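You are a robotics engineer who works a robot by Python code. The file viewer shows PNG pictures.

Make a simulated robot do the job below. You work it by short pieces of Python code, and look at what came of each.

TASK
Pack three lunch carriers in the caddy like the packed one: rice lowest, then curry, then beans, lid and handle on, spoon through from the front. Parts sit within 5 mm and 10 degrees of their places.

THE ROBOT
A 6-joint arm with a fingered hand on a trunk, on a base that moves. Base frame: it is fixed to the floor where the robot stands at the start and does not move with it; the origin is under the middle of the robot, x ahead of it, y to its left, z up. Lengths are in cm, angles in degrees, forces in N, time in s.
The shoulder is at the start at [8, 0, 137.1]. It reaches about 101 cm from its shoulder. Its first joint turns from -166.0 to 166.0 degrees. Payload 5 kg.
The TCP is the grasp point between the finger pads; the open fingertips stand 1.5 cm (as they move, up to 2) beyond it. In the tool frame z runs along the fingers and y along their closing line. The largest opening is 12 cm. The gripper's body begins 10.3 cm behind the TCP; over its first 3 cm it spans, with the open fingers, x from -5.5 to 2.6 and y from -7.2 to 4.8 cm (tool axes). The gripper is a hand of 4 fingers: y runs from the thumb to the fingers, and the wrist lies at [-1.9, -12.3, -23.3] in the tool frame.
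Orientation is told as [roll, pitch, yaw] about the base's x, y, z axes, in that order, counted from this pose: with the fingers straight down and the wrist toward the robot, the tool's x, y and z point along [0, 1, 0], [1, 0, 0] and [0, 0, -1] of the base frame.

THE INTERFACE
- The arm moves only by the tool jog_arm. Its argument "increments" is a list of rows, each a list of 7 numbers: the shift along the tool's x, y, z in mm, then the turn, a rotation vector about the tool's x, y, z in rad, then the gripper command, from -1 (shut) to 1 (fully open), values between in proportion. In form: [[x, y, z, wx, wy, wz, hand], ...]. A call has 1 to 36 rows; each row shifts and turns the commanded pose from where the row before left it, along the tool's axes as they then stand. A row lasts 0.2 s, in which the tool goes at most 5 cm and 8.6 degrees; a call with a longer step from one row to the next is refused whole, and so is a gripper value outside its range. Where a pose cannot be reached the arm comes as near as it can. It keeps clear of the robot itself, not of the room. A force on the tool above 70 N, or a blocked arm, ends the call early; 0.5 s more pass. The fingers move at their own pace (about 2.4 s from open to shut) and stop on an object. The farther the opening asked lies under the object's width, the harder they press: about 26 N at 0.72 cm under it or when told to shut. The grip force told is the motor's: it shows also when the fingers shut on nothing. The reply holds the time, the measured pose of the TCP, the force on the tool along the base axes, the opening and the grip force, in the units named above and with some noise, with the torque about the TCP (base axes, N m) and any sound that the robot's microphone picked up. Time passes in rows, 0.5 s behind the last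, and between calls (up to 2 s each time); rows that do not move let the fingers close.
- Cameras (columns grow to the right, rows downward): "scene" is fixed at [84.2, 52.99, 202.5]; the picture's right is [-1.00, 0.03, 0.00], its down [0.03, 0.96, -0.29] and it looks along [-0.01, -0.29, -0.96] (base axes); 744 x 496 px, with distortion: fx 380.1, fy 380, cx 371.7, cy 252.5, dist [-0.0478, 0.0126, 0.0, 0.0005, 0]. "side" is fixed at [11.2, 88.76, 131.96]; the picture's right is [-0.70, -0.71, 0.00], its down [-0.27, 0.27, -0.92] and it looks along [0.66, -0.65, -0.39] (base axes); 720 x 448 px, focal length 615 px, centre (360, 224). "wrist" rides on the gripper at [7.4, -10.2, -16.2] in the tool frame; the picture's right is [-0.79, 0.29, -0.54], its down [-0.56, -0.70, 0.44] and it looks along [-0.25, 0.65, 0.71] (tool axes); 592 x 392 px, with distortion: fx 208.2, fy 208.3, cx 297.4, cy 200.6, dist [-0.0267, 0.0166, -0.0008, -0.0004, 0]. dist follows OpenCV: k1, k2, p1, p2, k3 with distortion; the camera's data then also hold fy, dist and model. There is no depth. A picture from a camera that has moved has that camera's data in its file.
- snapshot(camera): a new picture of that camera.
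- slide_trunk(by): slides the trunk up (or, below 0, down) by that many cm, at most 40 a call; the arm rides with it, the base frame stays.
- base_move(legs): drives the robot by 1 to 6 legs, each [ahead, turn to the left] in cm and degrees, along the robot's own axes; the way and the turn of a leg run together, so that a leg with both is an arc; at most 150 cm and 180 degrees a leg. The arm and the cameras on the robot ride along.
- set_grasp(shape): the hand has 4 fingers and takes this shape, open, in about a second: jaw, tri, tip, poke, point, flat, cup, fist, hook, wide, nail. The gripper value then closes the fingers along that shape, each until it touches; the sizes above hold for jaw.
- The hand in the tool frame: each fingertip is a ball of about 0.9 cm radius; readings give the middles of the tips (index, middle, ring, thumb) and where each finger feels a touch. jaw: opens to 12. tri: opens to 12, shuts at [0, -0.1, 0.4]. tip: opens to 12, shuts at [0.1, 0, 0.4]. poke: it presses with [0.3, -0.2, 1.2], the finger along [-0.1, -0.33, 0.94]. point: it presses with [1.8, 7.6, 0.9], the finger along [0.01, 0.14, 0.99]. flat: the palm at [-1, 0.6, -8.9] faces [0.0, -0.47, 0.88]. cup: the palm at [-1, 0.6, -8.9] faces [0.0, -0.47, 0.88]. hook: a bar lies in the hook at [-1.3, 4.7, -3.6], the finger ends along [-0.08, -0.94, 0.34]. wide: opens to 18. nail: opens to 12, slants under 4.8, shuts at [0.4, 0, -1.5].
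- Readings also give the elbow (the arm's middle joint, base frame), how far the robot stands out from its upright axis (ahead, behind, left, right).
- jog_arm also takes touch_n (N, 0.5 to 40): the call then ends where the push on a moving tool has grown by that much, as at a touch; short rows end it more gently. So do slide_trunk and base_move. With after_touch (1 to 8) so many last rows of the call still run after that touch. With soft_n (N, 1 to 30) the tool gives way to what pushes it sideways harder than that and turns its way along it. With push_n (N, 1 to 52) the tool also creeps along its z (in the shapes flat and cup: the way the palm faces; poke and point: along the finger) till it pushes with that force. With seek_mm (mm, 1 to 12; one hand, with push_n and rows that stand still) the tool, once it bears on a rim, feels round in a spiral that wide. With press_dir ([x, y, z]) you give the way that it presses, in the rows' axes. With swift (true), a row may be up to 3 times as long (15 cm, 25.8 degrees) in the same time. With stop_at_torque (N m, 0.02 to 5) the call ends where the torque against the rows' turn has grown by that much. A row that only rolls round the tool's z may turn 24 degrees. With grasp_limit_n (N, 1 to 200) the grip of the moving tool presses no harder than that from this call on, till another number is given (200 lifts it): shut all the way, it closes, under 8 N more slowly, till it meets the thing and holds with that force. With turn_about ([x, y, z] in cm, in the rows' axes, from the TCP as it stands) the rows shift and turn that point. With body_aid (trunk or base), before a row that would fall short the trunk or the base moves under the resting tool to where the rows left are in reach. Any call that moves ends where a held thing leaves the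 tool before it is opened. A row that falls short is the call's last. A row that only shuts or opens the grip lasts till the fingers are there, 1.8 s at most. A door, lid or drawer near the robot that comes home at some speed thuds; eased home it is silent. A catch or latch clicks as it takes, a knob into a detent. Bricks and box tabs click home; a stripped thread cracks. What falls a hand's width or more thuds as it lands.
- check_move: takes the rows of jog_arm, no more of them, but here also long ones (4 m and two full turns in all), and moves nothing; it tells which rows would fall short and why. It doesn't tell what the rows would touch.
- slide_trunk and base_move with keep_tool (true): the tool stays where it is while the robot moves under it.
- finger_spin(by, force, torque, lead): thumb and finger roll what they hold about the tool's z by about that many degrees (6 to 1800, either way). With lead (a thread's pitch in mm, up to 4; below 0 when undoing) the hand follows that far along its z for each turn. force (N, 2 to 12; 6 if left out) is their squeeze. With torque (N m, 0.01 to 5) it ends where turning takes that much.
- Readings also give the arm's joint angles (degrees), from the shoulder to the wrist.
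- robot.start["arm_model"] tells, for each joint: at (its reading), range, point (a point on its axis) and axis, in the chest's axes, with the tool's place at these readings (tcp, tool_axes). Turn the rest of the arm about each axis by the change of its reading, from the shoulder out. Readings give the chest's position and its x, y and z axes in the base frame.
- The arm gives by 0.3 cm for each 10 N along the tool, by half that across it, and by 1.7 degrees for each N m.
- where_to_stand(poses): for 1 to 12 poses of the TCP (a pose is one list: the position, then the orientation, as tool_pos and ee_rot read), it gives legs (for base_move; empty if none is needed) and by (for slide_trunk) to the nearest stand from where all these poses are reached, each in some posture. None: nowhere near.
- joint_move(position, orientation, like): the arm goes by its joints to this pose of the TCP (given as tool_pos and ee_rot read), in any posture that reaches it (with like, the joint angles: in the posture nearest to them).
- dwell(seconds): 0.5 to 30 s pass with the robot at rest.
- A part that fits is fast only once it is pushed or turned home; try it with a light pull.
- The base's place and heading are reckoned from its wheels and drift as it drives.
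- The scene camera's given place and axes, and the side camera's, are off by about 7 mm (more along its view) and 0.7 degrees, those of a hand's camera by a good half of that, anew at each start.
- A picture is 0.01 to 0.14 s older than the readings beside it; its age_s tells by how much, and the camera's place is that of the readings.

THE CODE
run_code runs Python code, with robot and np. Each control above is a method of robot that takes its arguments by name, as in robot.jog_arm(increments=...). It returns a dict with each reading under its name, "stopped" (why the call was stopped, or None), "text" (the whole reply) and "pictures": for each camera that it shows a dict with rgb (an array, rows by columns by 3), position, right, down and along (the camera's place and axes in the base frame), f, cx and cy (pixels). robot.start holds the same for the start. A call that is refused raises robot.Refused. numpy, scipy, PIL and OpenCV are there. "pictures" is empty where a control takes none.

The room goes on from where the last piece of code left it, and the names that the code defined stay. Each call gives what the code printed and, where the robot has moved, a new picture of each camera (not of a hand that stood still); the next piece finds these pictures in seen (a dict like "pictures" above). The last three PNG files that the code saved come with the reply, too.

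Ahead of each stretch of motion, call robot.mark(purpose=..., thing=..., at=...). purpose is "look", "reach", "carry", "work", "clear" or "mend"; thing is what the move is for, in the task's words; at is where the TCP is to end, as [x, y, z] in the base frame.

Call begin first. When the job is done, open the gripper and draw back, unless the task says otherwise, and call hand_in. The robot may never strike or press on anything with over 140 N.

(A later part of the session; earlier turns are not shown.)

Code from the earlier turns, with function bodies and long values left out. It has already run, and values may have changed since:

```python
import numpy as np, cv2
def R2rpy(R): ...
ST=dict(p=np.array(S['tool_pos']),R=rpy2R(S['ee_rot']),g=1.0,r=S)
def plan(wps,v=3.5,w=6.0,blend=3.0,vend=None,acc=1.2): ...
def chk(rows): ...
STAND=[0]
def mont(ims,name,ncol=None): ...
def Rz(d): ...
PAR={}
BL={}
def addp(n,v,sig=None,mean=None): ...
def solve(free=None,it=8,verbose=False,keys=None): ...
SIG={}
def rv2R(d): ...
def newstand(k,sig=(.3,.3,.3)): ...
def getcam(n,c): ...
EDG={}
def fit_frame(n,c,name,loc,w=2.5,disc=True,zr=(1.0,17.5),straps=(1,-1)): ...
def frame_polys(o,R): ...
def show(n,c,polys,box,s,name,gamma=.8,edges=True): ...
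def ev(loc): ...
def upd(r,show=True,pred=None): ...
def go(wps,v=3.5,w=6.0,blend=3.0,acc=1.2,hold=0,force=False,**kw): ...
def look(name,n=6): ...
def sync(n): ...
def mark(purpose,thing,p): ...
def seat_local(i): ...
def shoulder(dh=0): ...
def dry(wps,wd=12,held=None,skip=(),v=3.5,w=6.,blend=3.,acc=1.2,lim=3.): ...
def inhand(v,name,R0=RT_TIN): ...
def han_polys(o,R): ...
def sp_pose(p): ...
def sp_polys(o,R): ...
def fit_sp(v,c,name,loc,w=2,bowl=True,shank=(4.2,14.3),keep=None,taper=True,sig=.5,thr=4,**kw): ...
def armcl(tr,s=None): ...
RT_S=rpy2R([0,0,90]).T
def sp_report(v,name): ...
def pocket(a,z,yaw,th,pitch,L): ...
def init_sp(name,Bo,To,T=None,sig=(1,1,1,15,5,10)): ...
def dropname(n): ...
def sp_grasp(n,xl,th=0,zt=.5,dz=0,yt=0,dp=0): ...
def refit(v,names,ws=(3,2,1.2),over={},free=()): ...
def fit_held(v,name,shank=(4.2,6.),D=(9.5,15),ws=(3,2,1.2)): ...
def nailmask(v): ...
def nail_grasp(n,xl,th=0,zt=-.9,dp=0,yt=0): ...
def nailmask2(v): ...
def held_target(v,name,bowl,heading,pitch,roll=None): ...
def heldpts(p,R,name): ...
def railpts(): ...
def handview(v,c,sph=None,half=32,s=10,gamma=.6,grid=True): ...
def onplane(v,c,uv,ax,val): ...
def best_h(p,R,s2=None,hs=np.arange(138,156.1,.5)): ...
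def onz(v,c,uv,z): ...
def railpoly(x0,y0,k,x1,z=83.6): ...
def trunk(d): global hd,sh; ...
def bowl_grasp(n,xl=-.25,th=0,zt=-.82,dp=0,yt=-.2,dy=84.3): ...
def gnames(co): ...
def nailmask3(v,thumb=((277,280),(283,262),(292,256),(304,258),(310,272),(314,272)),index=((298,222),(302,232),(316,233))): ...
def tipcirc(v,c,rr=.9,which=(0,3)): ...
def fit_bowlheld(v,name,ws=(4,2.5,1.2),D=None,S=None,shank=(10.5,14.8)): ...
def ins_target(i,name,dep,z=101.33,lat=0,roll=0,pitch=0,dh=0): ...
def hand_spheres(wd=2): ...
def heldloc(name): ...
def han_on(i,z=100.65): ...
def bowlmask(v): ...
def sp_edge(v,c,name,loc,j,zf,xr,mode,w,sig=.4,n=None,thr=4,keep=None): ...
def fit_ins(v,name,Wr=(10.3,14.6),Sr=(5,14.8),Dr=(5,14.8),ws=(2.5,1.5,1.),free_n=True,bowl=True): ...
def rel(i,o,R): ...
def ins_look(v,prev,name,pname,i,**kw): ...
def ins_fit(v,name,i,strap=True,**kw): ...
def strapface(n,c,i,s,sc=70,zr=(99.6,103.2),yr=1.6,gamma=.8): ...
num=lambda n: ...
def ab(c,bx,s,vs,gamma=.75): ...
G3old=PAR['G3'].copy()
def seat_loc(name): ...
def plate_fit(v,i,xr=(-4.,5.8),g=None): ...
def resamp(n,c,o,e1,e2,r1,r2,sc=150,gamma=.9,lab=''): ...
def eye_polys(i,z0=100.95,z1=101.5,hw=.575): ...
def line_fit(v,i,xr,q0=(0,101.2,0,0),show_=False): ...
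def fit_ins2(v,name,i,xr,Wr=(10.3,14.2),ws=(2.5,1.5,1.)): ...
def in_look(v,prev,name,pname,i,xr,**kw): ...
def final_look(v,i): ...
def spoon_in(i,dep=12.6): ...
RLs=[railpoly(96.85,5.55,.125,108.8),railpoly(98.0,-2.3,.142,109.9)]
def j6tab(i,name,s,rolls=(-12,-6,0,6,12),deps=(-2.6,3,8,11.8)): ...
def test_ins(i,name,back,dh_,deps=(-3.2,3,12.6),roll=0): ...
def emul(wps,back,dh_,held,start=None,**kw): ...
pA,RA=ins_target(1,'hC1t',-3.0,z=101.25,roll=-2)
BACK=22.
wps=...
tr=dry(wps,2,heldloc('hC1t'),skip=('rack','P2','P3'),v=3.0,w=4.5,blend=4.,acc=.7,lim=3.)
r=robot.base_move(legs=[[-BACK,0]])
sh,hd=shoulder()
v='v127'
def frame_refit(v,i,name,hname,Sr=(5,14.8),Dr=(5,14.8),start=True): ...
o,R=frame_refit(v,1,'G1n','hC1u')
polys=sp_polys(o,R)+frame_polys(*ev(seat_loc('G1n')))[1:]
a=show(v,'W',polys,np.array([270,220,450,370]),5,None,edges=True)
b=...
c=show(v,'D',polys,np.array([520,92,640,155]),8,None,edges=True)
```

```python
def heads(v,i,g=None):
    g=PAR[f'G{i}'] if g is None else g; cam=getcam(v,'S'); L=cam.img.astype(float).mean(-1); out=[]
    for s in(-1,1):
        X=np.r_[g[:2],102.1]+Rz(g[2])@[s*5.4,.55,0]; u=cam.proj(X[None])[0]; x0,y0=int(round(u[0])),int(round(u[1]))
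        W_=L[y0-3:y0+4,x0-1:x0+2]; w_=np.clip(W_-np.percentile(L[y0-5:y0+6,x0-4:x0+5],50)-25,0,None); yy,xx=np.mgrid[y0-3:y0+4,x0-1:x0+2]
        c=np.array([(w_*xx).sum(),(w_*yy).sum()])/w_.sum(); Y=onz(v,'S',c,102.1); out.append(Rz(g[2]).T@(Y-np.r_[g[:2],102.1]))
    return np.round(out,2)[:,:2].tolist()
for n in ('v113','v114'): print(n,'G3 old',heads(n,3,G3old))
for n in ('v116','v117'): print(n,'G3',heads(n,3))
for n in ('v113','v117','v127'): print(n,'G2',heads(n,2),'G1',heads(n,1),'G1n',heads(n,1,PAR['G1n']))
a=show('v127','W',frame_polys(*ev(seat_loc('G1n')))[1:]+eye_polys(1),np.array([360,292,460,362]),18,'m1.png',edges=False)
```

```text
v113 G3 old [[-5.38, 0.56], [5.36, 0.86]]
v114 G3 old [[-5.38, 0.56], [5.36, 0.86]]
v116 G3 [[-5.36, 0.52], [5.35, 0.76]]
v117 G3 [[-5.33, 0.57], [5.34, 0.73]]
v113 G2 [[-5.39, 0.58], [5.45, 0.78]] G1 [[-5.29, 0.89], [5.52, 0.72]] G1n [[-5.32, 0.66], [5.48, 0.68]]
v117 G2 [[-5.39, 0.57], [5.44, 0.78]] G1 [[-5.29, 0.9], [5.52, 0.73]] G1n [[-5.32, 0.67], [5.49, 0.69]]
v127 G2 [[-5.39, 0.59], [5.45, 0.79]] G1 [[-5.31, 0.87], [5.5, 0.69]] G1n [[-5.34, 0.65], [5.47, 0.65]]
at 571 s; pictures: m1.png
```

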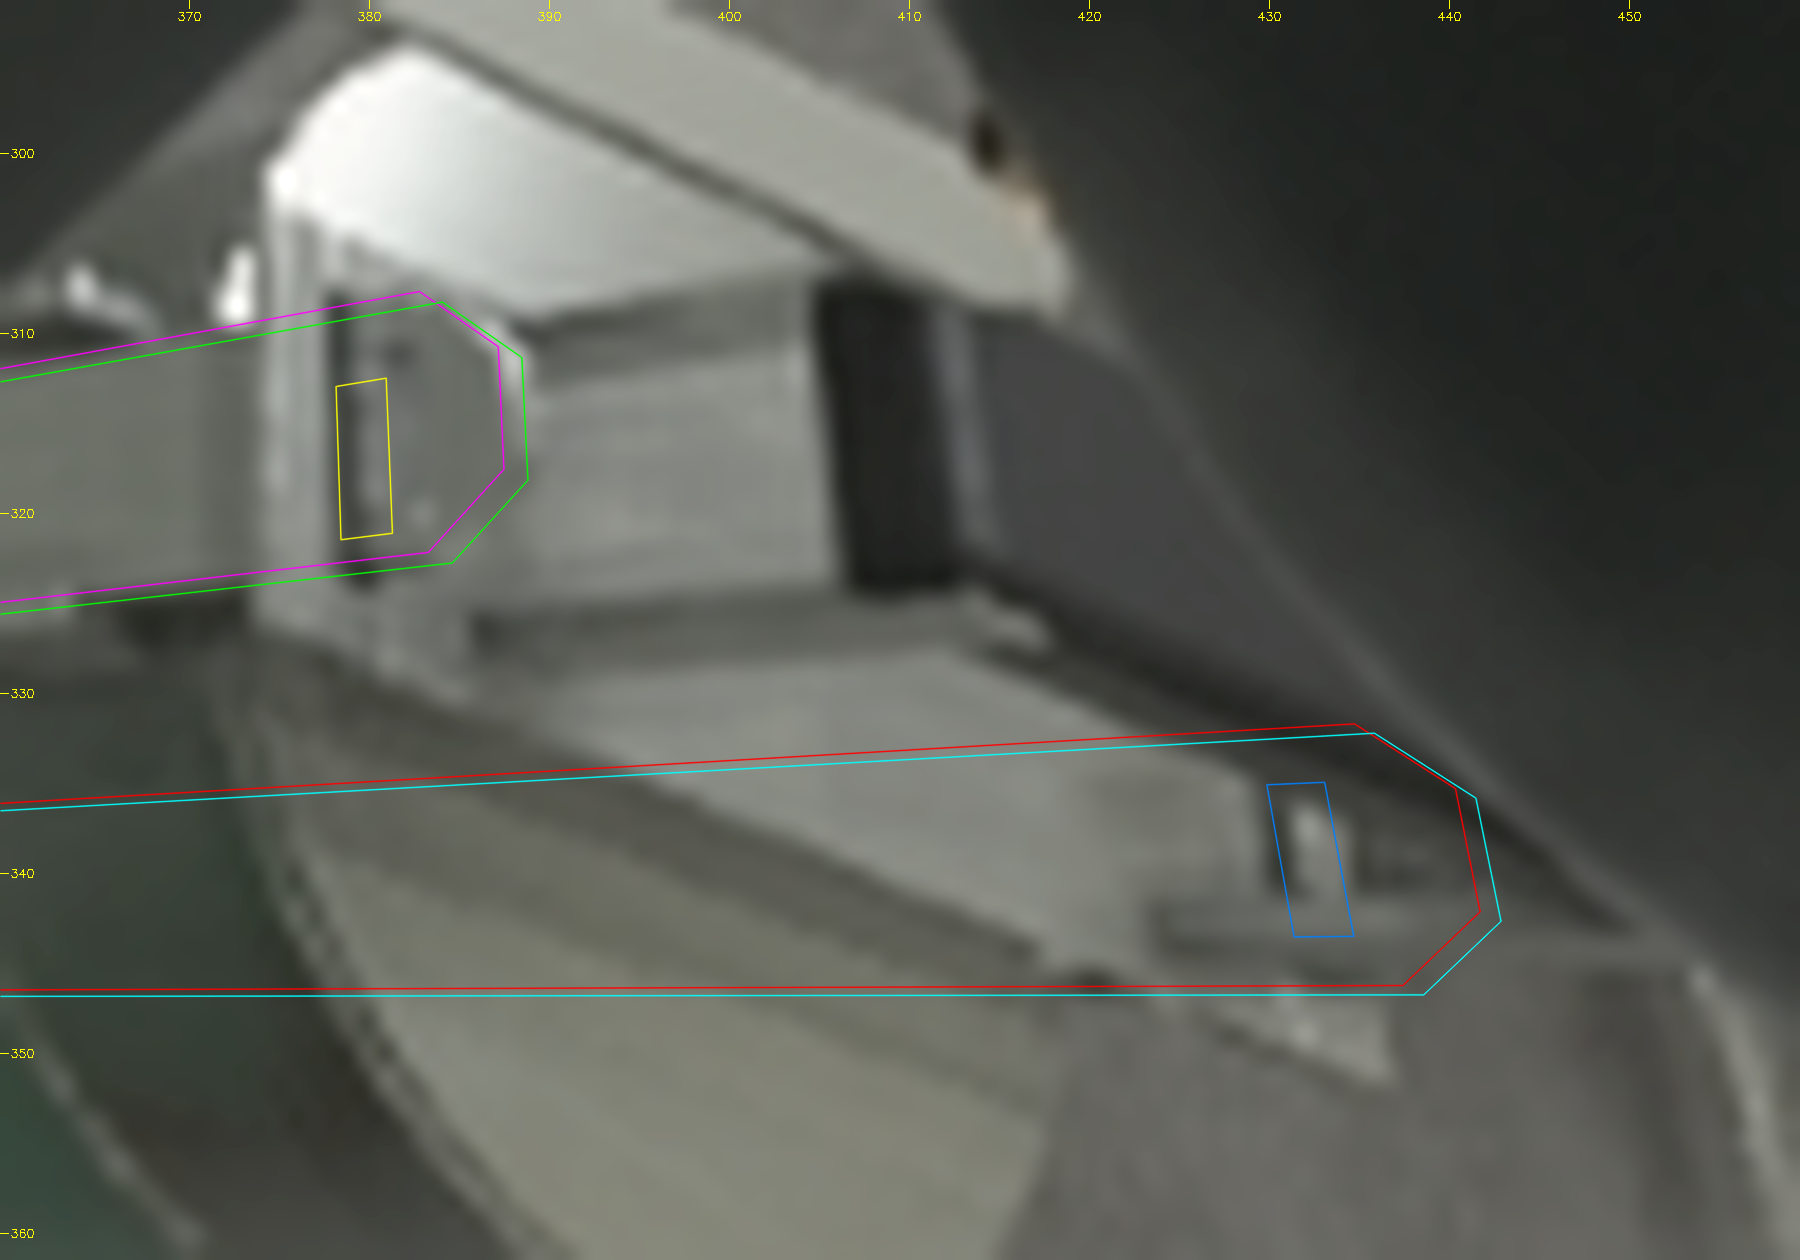

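```python
PAR['G1']=np.array([71.2,-13.43,3.4]); sync('v127'); rel(1,*ev(inhand('v127','hC1u',RT_S)))
pm,Rm=ins_target(1,'hC1u',-2.,z=101.9); p,R=ins_target(1,'hC1u',-.7,z=101.22)
wps=[(pm,Rm,None),(p,R,None)]
rows,tr=plan(wps,1.6,3.,.6,acc=.35); print(len(rows),chk(rows))
for q in tr[-7:]: h=PAR['hC1u']; rel(1,q[0]+q[1]@h[:3],q[1]@rv2R(h[3:])@RT_S)
r=go(wps,1.6,3.,.6,acc=.35,hold=1)
o,R=ins_look('v128','v127','hC1v','hC1u',1)
```

```text
tip depth -2.29 lat -0.71 z 109.45 | at front eye lat -0.70 z 109.44 | at rear eye lat -0.68 z 109.44 | dh 0.13
11 every row is in reach
  tip depth -2.12 lat -0.30 z 105.05 | at front eye lat -0.29 z 105.05 | at rear eye lat -0.28 z 105.04 | dh 0.05
  tip depth -2.07 lat -0.17 z 103.71 | at front eye lat -0.17 z 103.71 | at rear eye lat -0.16 z 103.71 | dh 0.03
  tip depth -2.03 lat -0.07 z 102.61 | at front eye lat -0.07 z 102.61 | at rear eye lat -0.06 z 102.61 | dh 0.01
  tip depth -1.75 lat -0.00 z 101.82 | at front eye lat -0.00 z 101.82 | at rear eye lat -0.00 z 101.82 | dh 0.00
  tip depth -1.21 lat -0.00 z 101.48 | at front eye lat -0.00 z 101.48 | at rear eye lat -0.00 z 101.48 | dh 0.00
  tip depth -0.85 lat -0.00 z 101.30 | at front eye lat -0.00 z 101.30 | at rear eye lat -0.00 z 101.30 | dh 0.00
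  tip depth -0.70 lat -0.00 z 101.22 | at front eye lat -0.00 z 101.22 | at rear eye lat -0.00 z 101.22 | dh 0.00
t 573.6 stop None p [ 48.62 -14.81 100.56] rpy [ 6.07 -0.66 90.29] F [-0.5, 0.1, -0.9] M [-0.02, -0.01, 0.01] w 1.99 gf 7.9 q [38.2, -9.8, 0.0, 121.3, 33.6, -92.1, -46.7] h 155.4
    touch: [[0.09, 1.3, -0.63], -, -, [0.43, -1.59, -0.73]]
hC1v [ 0.3  -0.15 -0.58 -2.05 -5.09 -4.62] [0.03 0.04 0.05 1.03 0.23 0.16] 
  bowl [ 48.82 -14.62 101.15] tip [ 65.04 -13.36 100.94] heading 4.45 pitch(down) 0.75 roll 2.8
  n [ 0.43  0.34 -0.01 -0.14 -0.09 -0.37]
  tip depth -0.63 lat 0.44 z 100.94 | at front eye lat 0.45 z 100.93 | at rear eye lat 0.65 z 100.79 | dh 1.05
at 574 s; pictures: scene, wrist, side, m1.png
```

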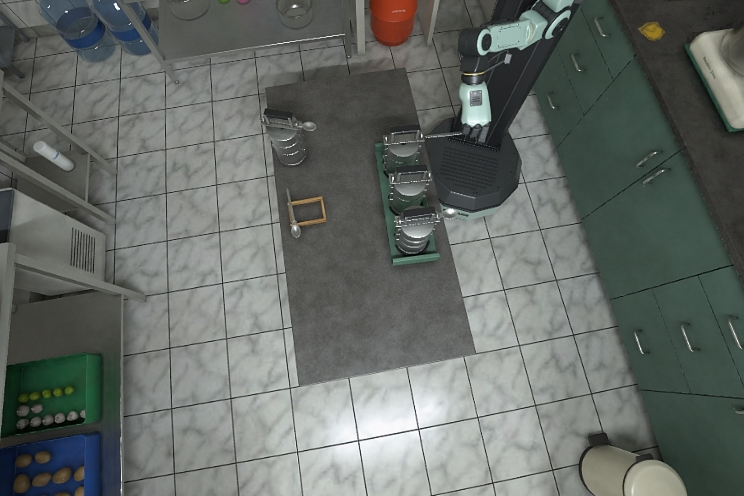

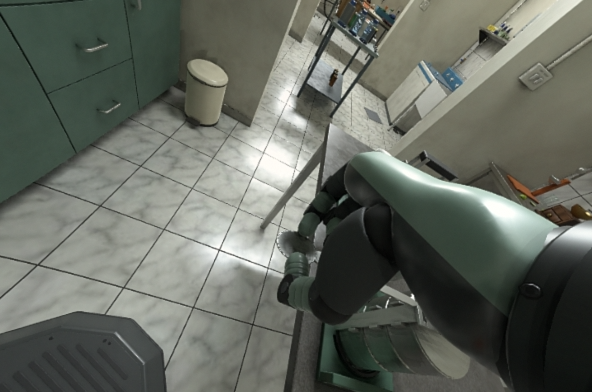

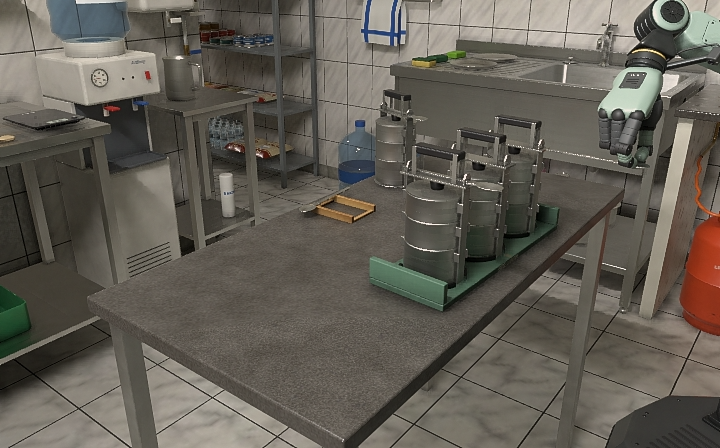

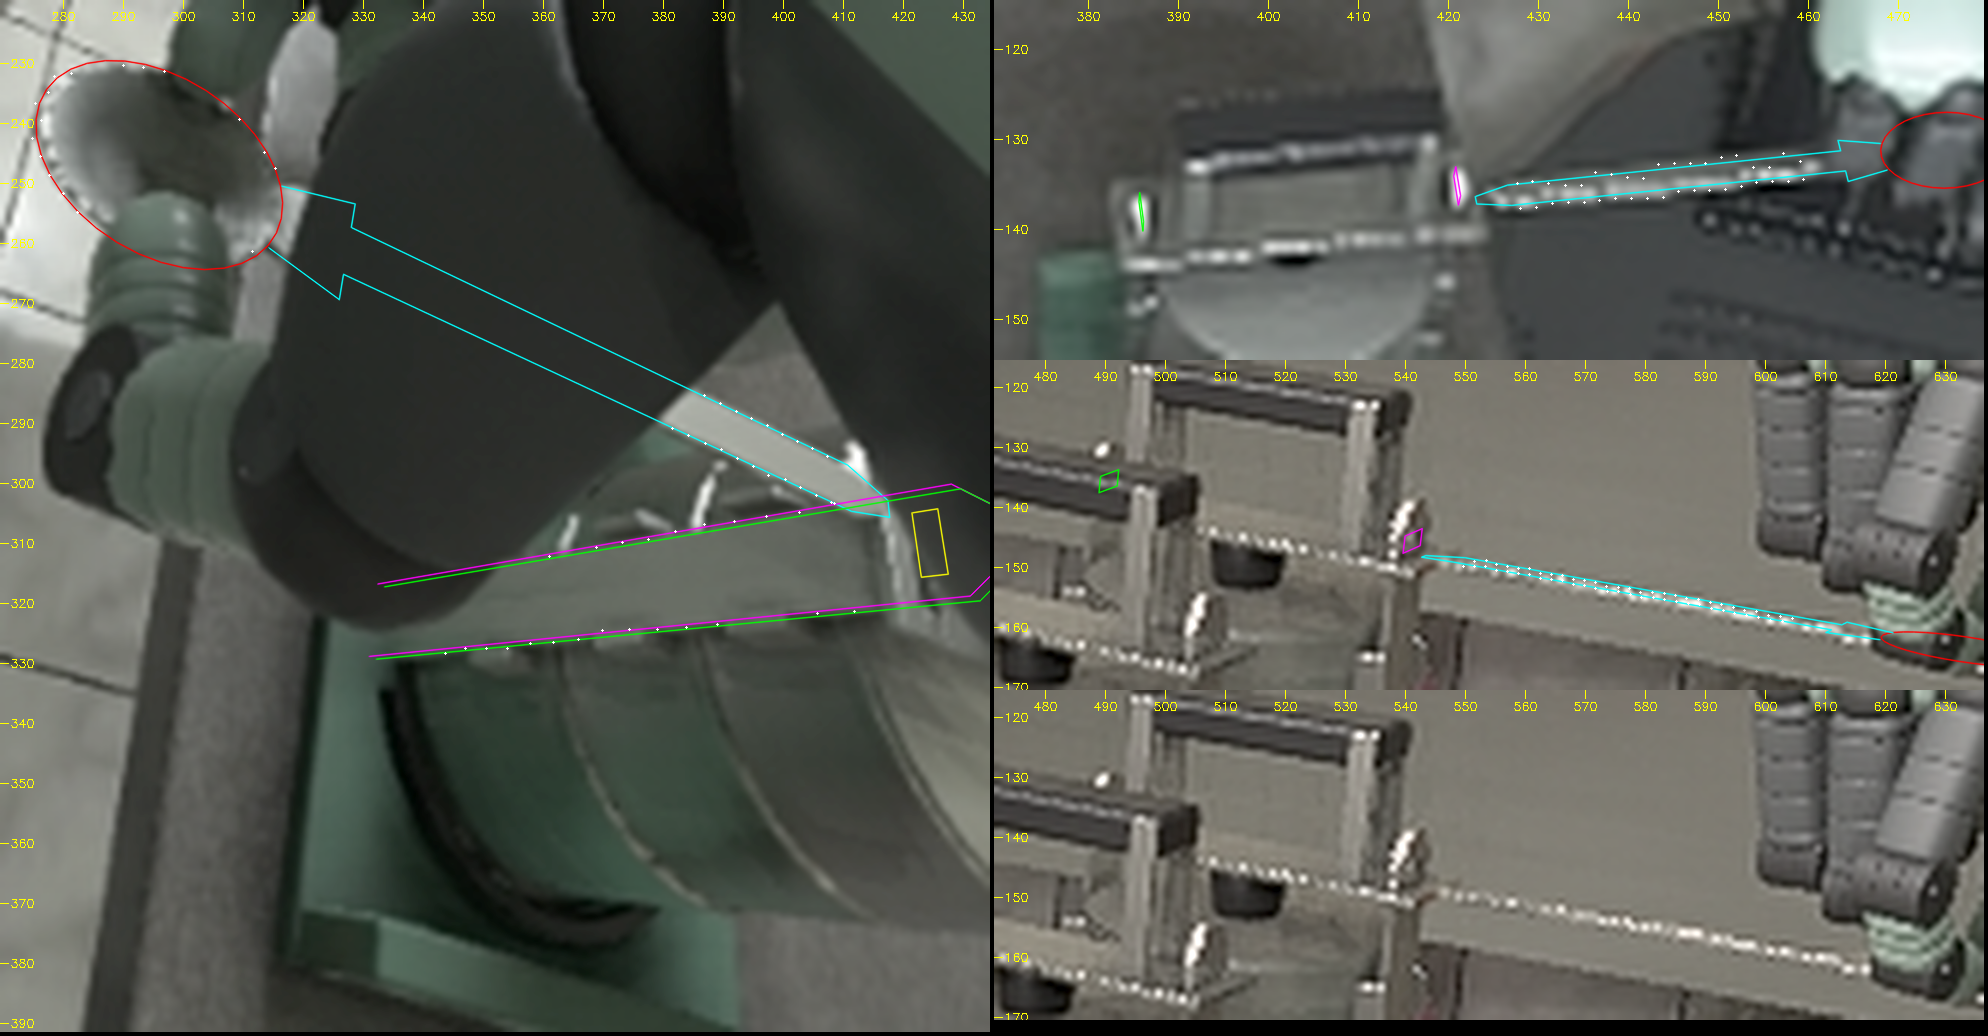

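```python
def fit_ins3(v,name,i,xr=(5.2,14.8),Wr=(10.3,14.4),strap=True,ws=(1.8,1.2,1.)):
    loc=inhand(v,name,RT_S); bowlmask(v)
    for k in [k for k in BL if k[0]=='edge' and k[1]==v]: BL.pop(k); EDG.pop(k,None)
    for w in ws:
        if strap: fit_frame(v,'W',f'G{i}',seat_local(i),w,disc=False,zr=(3,16),straps=(-1,))
        fit_sp(v,'W',name,loc,w,shank=None,taper=False,sig=.5)
        for j in((1,'a'),(-1,'b')): sp_edge(v,'W',name,loc,j,1,Wr,'any',w,.35,thr=8)
        for c in 'SD': sp_edge(v,c,name,loc,(.93,'a'),.8,xr,'bright',1.3,.35)
        solve(['n_'+v,name],it=3)
    o,R=sp_report(v,name); print('  n',PAR['n_'+v]); rel(i,o,R)
    print('  ',{k[2]+k[3][-2:]:(len(rr),round(float(rr.mean()),2)) for k in BL if k[0]=='edge' and k[1]==v for rr in [BL[k][1](*[PAR[a] for a in BL[k][0]])]})
    return o,R
o,R=fit_ins3('v128','hC1v',1); line_fit('v128',1,(-16,-7.5),(.35,101.05,1,-.7)); plate_fit('v128',1,xr=(-6,.5))
# the same method on the views of the first, good entry
kp={k:PAR[k].copy() for k in('hB1e','hB1f','n_v116','n_v117')}
fit_ins3('v116','hB1e',3); fit_ins3('v117','hB1f',3,xr=(5.2,13.5),Wr=(10.3,13.5));
```

```text
hC1v [ 0.3  -0.19 -0.63 -0.46 -5.47 -4.39] [0.03 0.04 0.05 1.12 0.26 0.18] 
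  bowl [ 48.69 -14.75 101.09] tip [ 64.91 -13.52 100.94] heading 4.32 pitch(down) 0.52 roll 1.3
  n [ 0.3   0.25 -0.13 -0.13 -0.01 -0.33]
  tip depth -0.76 lat 0.28 z 100.94 | at front eye lat 0.30 z 100.93 | at rear eye lat 0.47 z 100.84 | dh 0.92
   {'W10': (15, -0.47), 'W11': (10, 0.39), 'Wwl': (16, -0.04), 'Wva': (9, -0.29), 'Wvb': (11, 0.22), 'Sva': (28, 0.06), 'Dva': (28, -0.01)}
v128 line at x -11.75 [  0.18 100.98   0.4   -1.  ] [0.04 0.02 0.9  0.51] | front eye lat 0.23 z 100.87 rear eye lat 0.30 z 100.68
v128 PL1 [ -0.15 100.71  -0.27  -0.15] [0.06 0.04 1.03 0.57]
hB1e [ 0.1  -0.15 -0.67  0.83 -6.   -5.16] [0.03 0.03 0.05 1.18 0.24 0.18] 
  bowl [ 46.56  10.97 101.11] tip [ 62.75  12.52 101.22] heading 5.49 pitch(down) -0.39 roll -0.1
  n [ 0.1   0.09 -0.17 -0.05  0.03 -0.25]
  tip depth -0.61 lat -0.08 z 101.22 | at front eye lat -0.08 z 101.23 | at rear eye lat -0.11 z 101.30 | dh -0.13
   {'W10': (14, 0.13), 'W11': (9, 0.18), 'Wwl': (18, -0.18), 'Wea': (8, -0.08), 'Web': (12, -0.07), 'Sea': (28, 0.31), 'Dea': (28, -0.09)}
hB1f [ 0.12 -0.13 -0.66  1.51 -6.21 -5.1 ] [0.03 0.03 0.05 1.2  0.27 0.2 ] 
  bowl [ 48.31  11.17 101.03] tip [ 64.5   12.79 101.19] heading 5.73 pitch(down) -0.55 roll -0.5
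  n [ 0.08  0.04 -0.21 -0.08  0.01 -0.25]
  tip depth 1.15 lat 0.02 z 101.19 | at front eye lat 0.02 z 101.18 | at rear eye lat 0.04 z 101.28 | dh 0.11
   {'W10': (11, 0.17), 'W11': (3, 0.86), 'Wwl': (16, -0.08), 'Wfa': (6, -0.08), 'Wfb': (8, -0.1), 'Sfa': (24, 0.33), 'Dfa': (24, -0.09)}
at 574 s; pictures: none, as the robot has not moved
```

```python
mark('work','spoon 2',ins_target(1,'hC1v',12.6)[0])
sync('v128')
p,R=ins_target(1,'hC1v',-.45,z=101.19,lat=-.06); print(p-ST['p'],R2rpy(R),R2rpy(ST['R']))
r=go([(p,R,None)],.2,.5,acc=.2,hold=1,touch_n=2.)
def look3(v,prev,name,pname,i,**kw):
    look(v); addp('n_'+v,PAR['n_'+prev].copy(),[.08,.08,.08,.12,.12,.12]); addp(name,PAR[pname].copy(),[.06,.06,.06,1.5,1.5,2])
    o,R=fit_ins3(v,name,i,**kw); polys=sp_polys(o,R)+frame_polys(*ev(seat_local(i)))[1:]+eye_polys(i)
    a=show(v,'W',polys[:2]+polys[4:],np.array([270,220,435,360]),6,None,edges=True)
    u=getcam(v,'S').proj(np.r_[PAR[f'G{i}'][:2],101][None])[0].astype(int); b=show(v,'S',[],np.array([u[0]-32,u[1]-18,u[0]+78,u[1]+14]),9,None,edges=True)
    u=getcam(v,'D').proj(np.r_[PAR[f'G{i}'][:2],101][None])[0].astype(int); bx=np.array([u[0]-36,u[1]-25,u[0]+105,u[1]+20])
    c=show(v,'D',polys[:2]+polys[-2:],bx,7,None,edges=True); d=show(v,'D',[],bx,7,None,edges=False)
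    mont([a[:,:985],np.vstack([b[:,:985],c[:,:985],d[:,:985]])],'m1.png'); return o,R
o,R=look3('v129','v128','hC1w','hC1v',1); line_fit('v129',1,(-16,-7.5),(-.06,101.2,0,0))
```

```text
[ 0.32 -0.08  0.1 ] [ 5.45  0.67 89.04] [ 6.06 -0.54 89.96]
t 575.0 stop None p [ 48.91 -14.81 100.91] rpy [ 5.12  0.32 89.26] F [0.3, -0.5, 1.1] M [0.04, 0.02, 0.0] w 1.99 gf 7.7 q [37.4, -9.6, 0.0, 122.1, 31.7, -92.1, -45.3] h 155.41
    touch: [[0.08, 1.31, -0.68], -, -, [0.45, -1.54, -0.73]]
hC1w [ 0.29 -0.18 -0.62 -0.34 -4.94 -4.73] [0.03 0.03 0.04 1.03 0.24 0.17] 
  bowl [ 48.93 -14.76 101.34] tip [ 65.17 -13.73 101.28] heading 3.65 pitch(down) 0.20 roll 0.1
  n [ 0.26  0.22 -0.21 -0.15  0.01 -0.32]
  tip depth -0.52 lat 0.06 z 101.28 | at front eye lat 0.07 z 101.28 | at rear eye lat 0.11 z 101.24 | dh 0.25
   {'W10': (12, -0.27), 'W11': (9, 0.65), 'Wwl': (19, -0.23), 'Wwa': (8, -0.16), 'Wwb': (11, 0.05), 'Swa': (28, 0.19), 'Dwa': (28, -0.1)}
v129 line at x -11.75 [ -0.01 101.26   0.27  -0.08] [0.04 0.02 0.91 0.51] | front eye lat 0.02 z 101.25 rear eye lat 0.07 z 101.24
at 575 s; pictures: scene, wrist, side, m1.png
```

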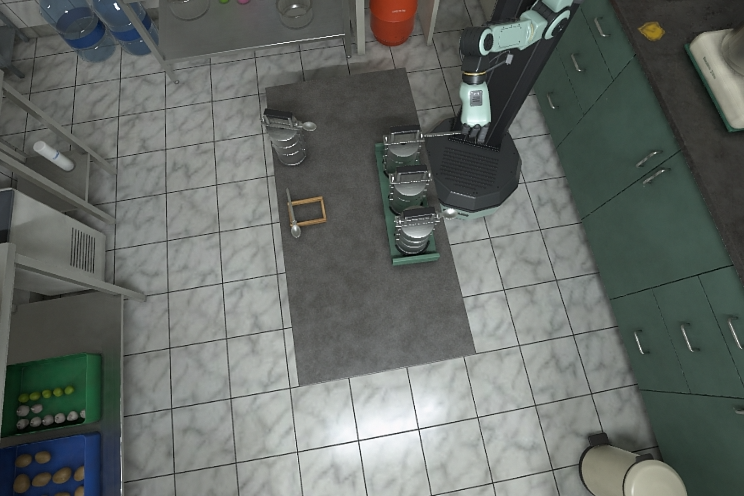

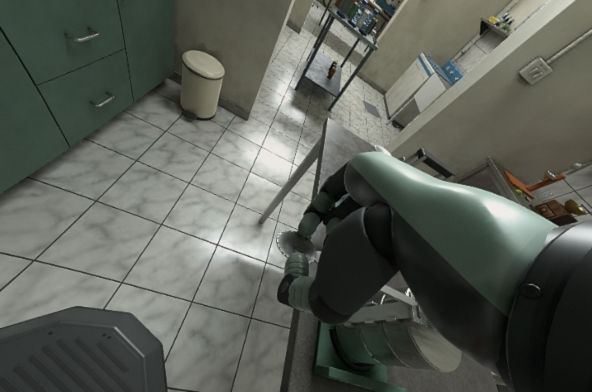

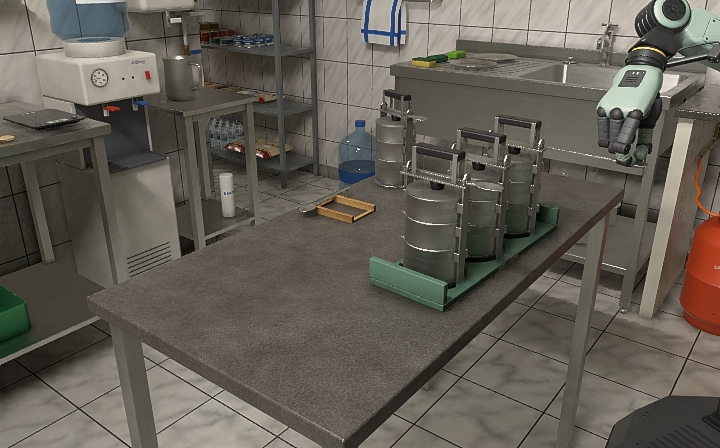

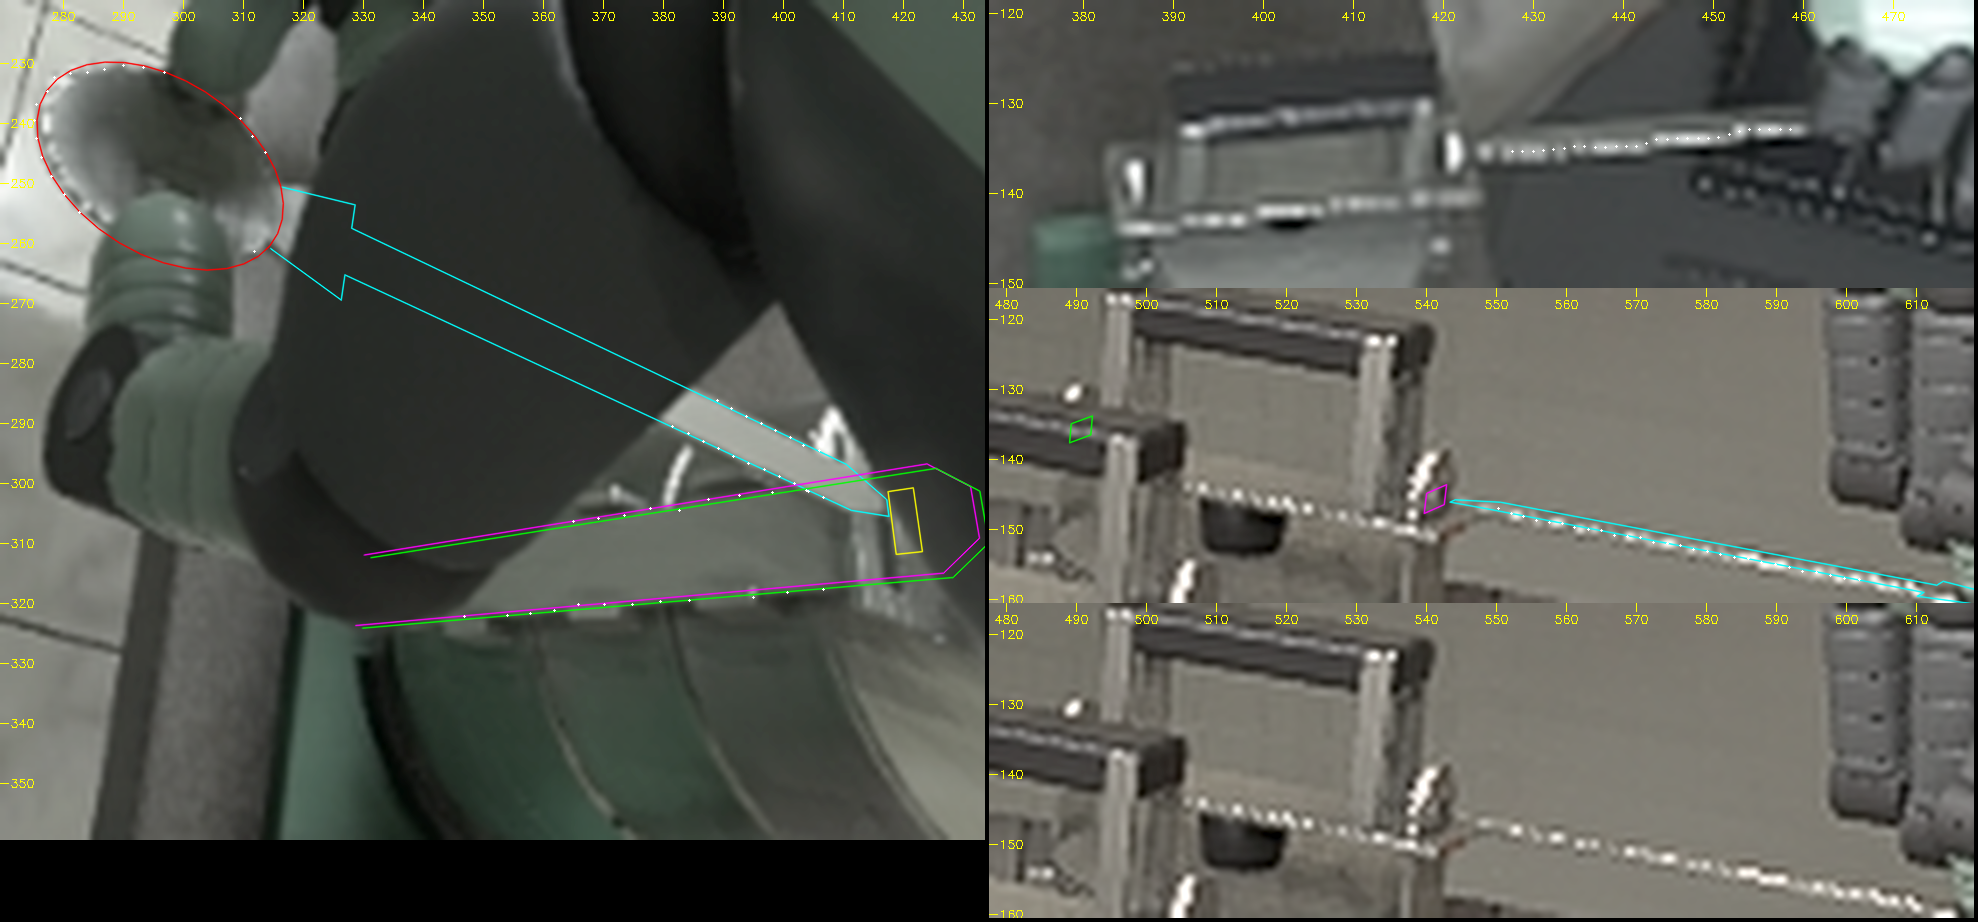

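```python
sync('v129'); p0=ST['p'].copy(); Rg=Rz(PAR['G1'][2])
r=go([(p0+Rg@[.15,-.08,-.1],None,None),(p0+Rg@[1.85,-.08,-.1],None,None)],.18,.6,.05,acc=.3,touch_n=1.5)
o,R=look3('v130','v129','hC1x','hC1w',1,xr=(5.2,13.5),Wr=(10.3,13.5)); plate_fit('v130',1,xr=(-6,.5))
```

```text
t 576.7 stop stopped in row 6: the force on the tool changed by as much as was asked; the commanded pose now lies on the row's line, as far along as the tool got p [ 49.61 -14.96 100.65] rpy [ 5.12  0.33 89.27] F [-0.9, -0.1, 0.4] M [-0.01, 0.02, -0.02] w 1.99 gf 8.2 q [38.3, -9.0, 0.0, 121.1, 32.0, -92.2, -46.2] h 155.4
    touch: [[0.09, 1.34, -0.73], -, -, [0.39, -1.62, -0.66]] | stopped in row 6: the force on the tool changed by as much as was asked; the commanded pose now lies on the row's line, as far along as the tool got
hC1x [ 0.29 -0.19 -0.62 -0.62 -4.92 -4.9 ] [0.03 0.03 0.04 1.05 0.26 0.18] 
  bowl [ 49.62 -14.88 101.09] tip [ 65.86 -13.79 101.03] heading 3.83 pitch(down) 0.22 roll 0.4
  n [ 0.26  0.26 -0.2  -0.15  0.02 -0.3 ]
  tip depth 0.17 lat -0.04 z 101.03 | at front eye lat -0.04 z 101.03 | at rear eye lat 0.04 z 100.99 | dh 0.43
   {'W10': (11, -0.08), 'W11': (4, -0.14), 'Wwl': (18, -0.06), 'Wxa': (6, -0.38), 'Wxb': (8, 0.29), 'Sxa': (24, -0.04), 'Dxa': (24, 0.02)}
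v130 PL1 [ -0.14 100.73  -0.23   0.  ] [0.06 0.04 1.03 0.57]
at 577 s; pictures: scene, wrist, side, m1.png
```

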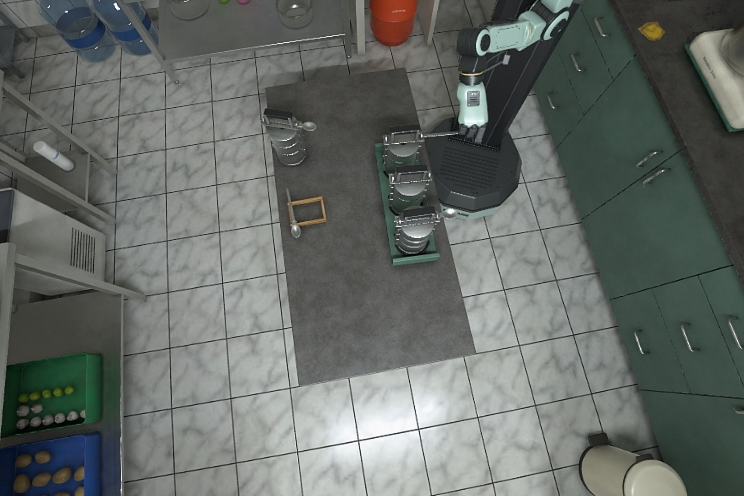

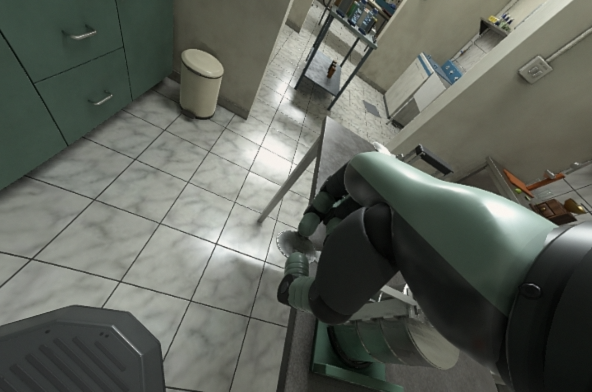

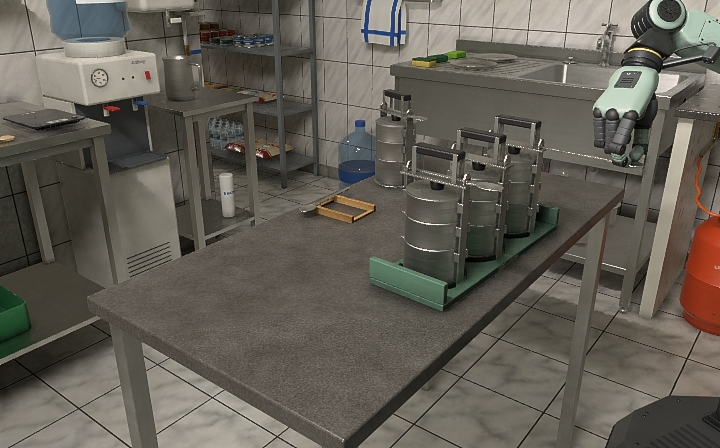

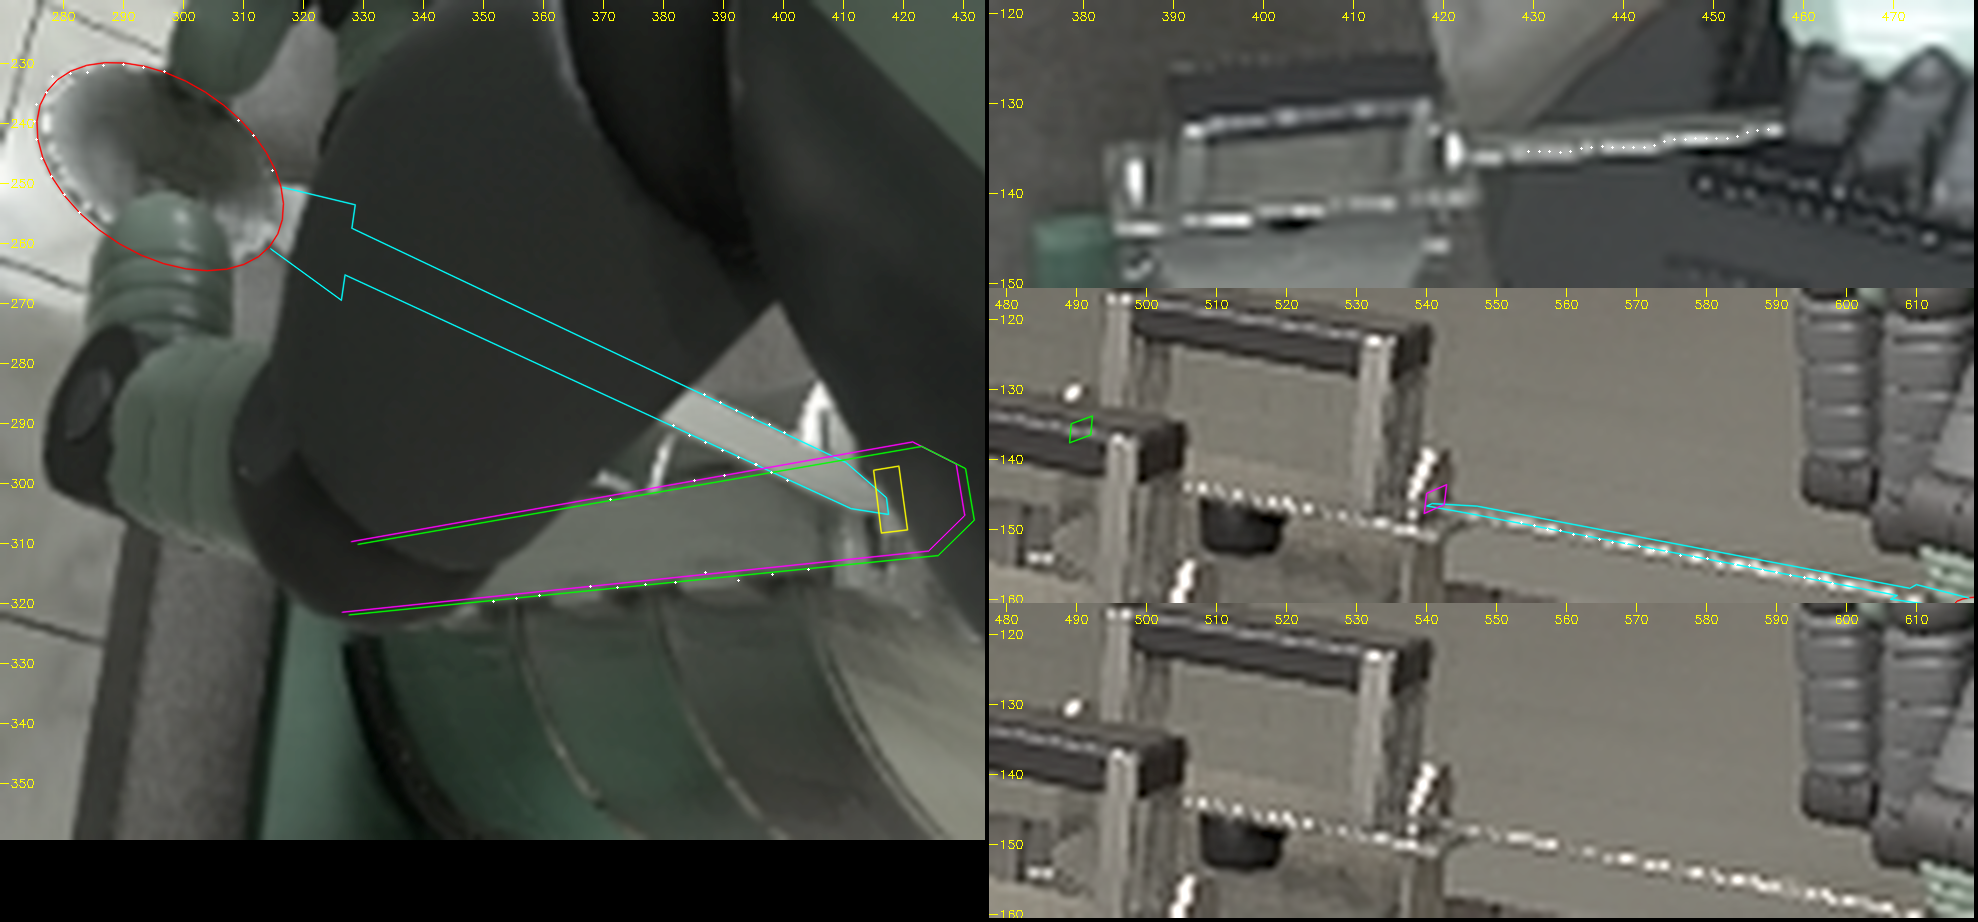

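```python
sync('v130'); p0=ST['p'].copy()
mark('mend','spoon 2',ins_target(1,'hC1x',1.3)[0])
def rows_world(steps,R=None):
    R=ST['R'] if R is None else R
    return [[*(R.T@np.array(s,float)*10),0,0,0,ST['g']] for s in steps]
steps=[Rg@s for s in [[-.25,0,.03],[-.3,0,.1],[-.05,0,.03],[.08,0,0]]+[[.17,0,0]]*9+[[.1,0,0]]]
r=robot.jog_arm(increments=rows_world(steps),touch_n=1.6); upd(r)
o,R=look3('v131','v130','hC1y','hC1x',1,xr=(5.2,13.5),Wr=(10.3,13.5)); plate_fit('v131',1,xr=(-6,.5))
```

```text
t 579.7 stop None p [ 50.74 -14.91 100.95] rpy [ 5.14  0.34 89.3 ] F [0.1, 1.0, 0.0] M [0.02, -0.04, -0.02] w 1.99 gf 8.3 q [39.4, -7.5, 0.0, 120.3, 32.4, -93.4, -46.7] h 155.41
    touch: [[0.1, 1.25, -0.72], -, -, [0.39, -1.66, -0.69]]
hC1y [ 0.28 -0.2  -0.65 -0.85 -4.74 -5.05] [0.03 0.03 0.04 1.06 0.27 0.18] 
  bowl [ 50.77 -14.86 101.46] tip [ 67.   -13.73 101.35] heading 4.01 pitch(down) 0.40 roll 0.6
  n [ 0.25  0.23 -0.16 -0.16  0.01 -0.3 ]
  tip depth 1.31 lat -0.05 z 101.35 | at front eye lat -0.06 z 101.36 | at rear eye lat 0.06 z 101.28 | dh 0.61
   {'W10': (7, -0.42), 'W11': (3, 0.63), 'Wwl': (18, -0.12), 'Wya': (6, -0.28), 'Wyb': (8, 0.22), 'Sya': (24, -0.01), 'Dya': (24, 0.02)}
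v131 PL1 [ -0.14 100.74  -0.17   0.01] [0.07 0.04 1.03 0.57]
at 580 s; pictures: scene, wrist, side, m1.png
```

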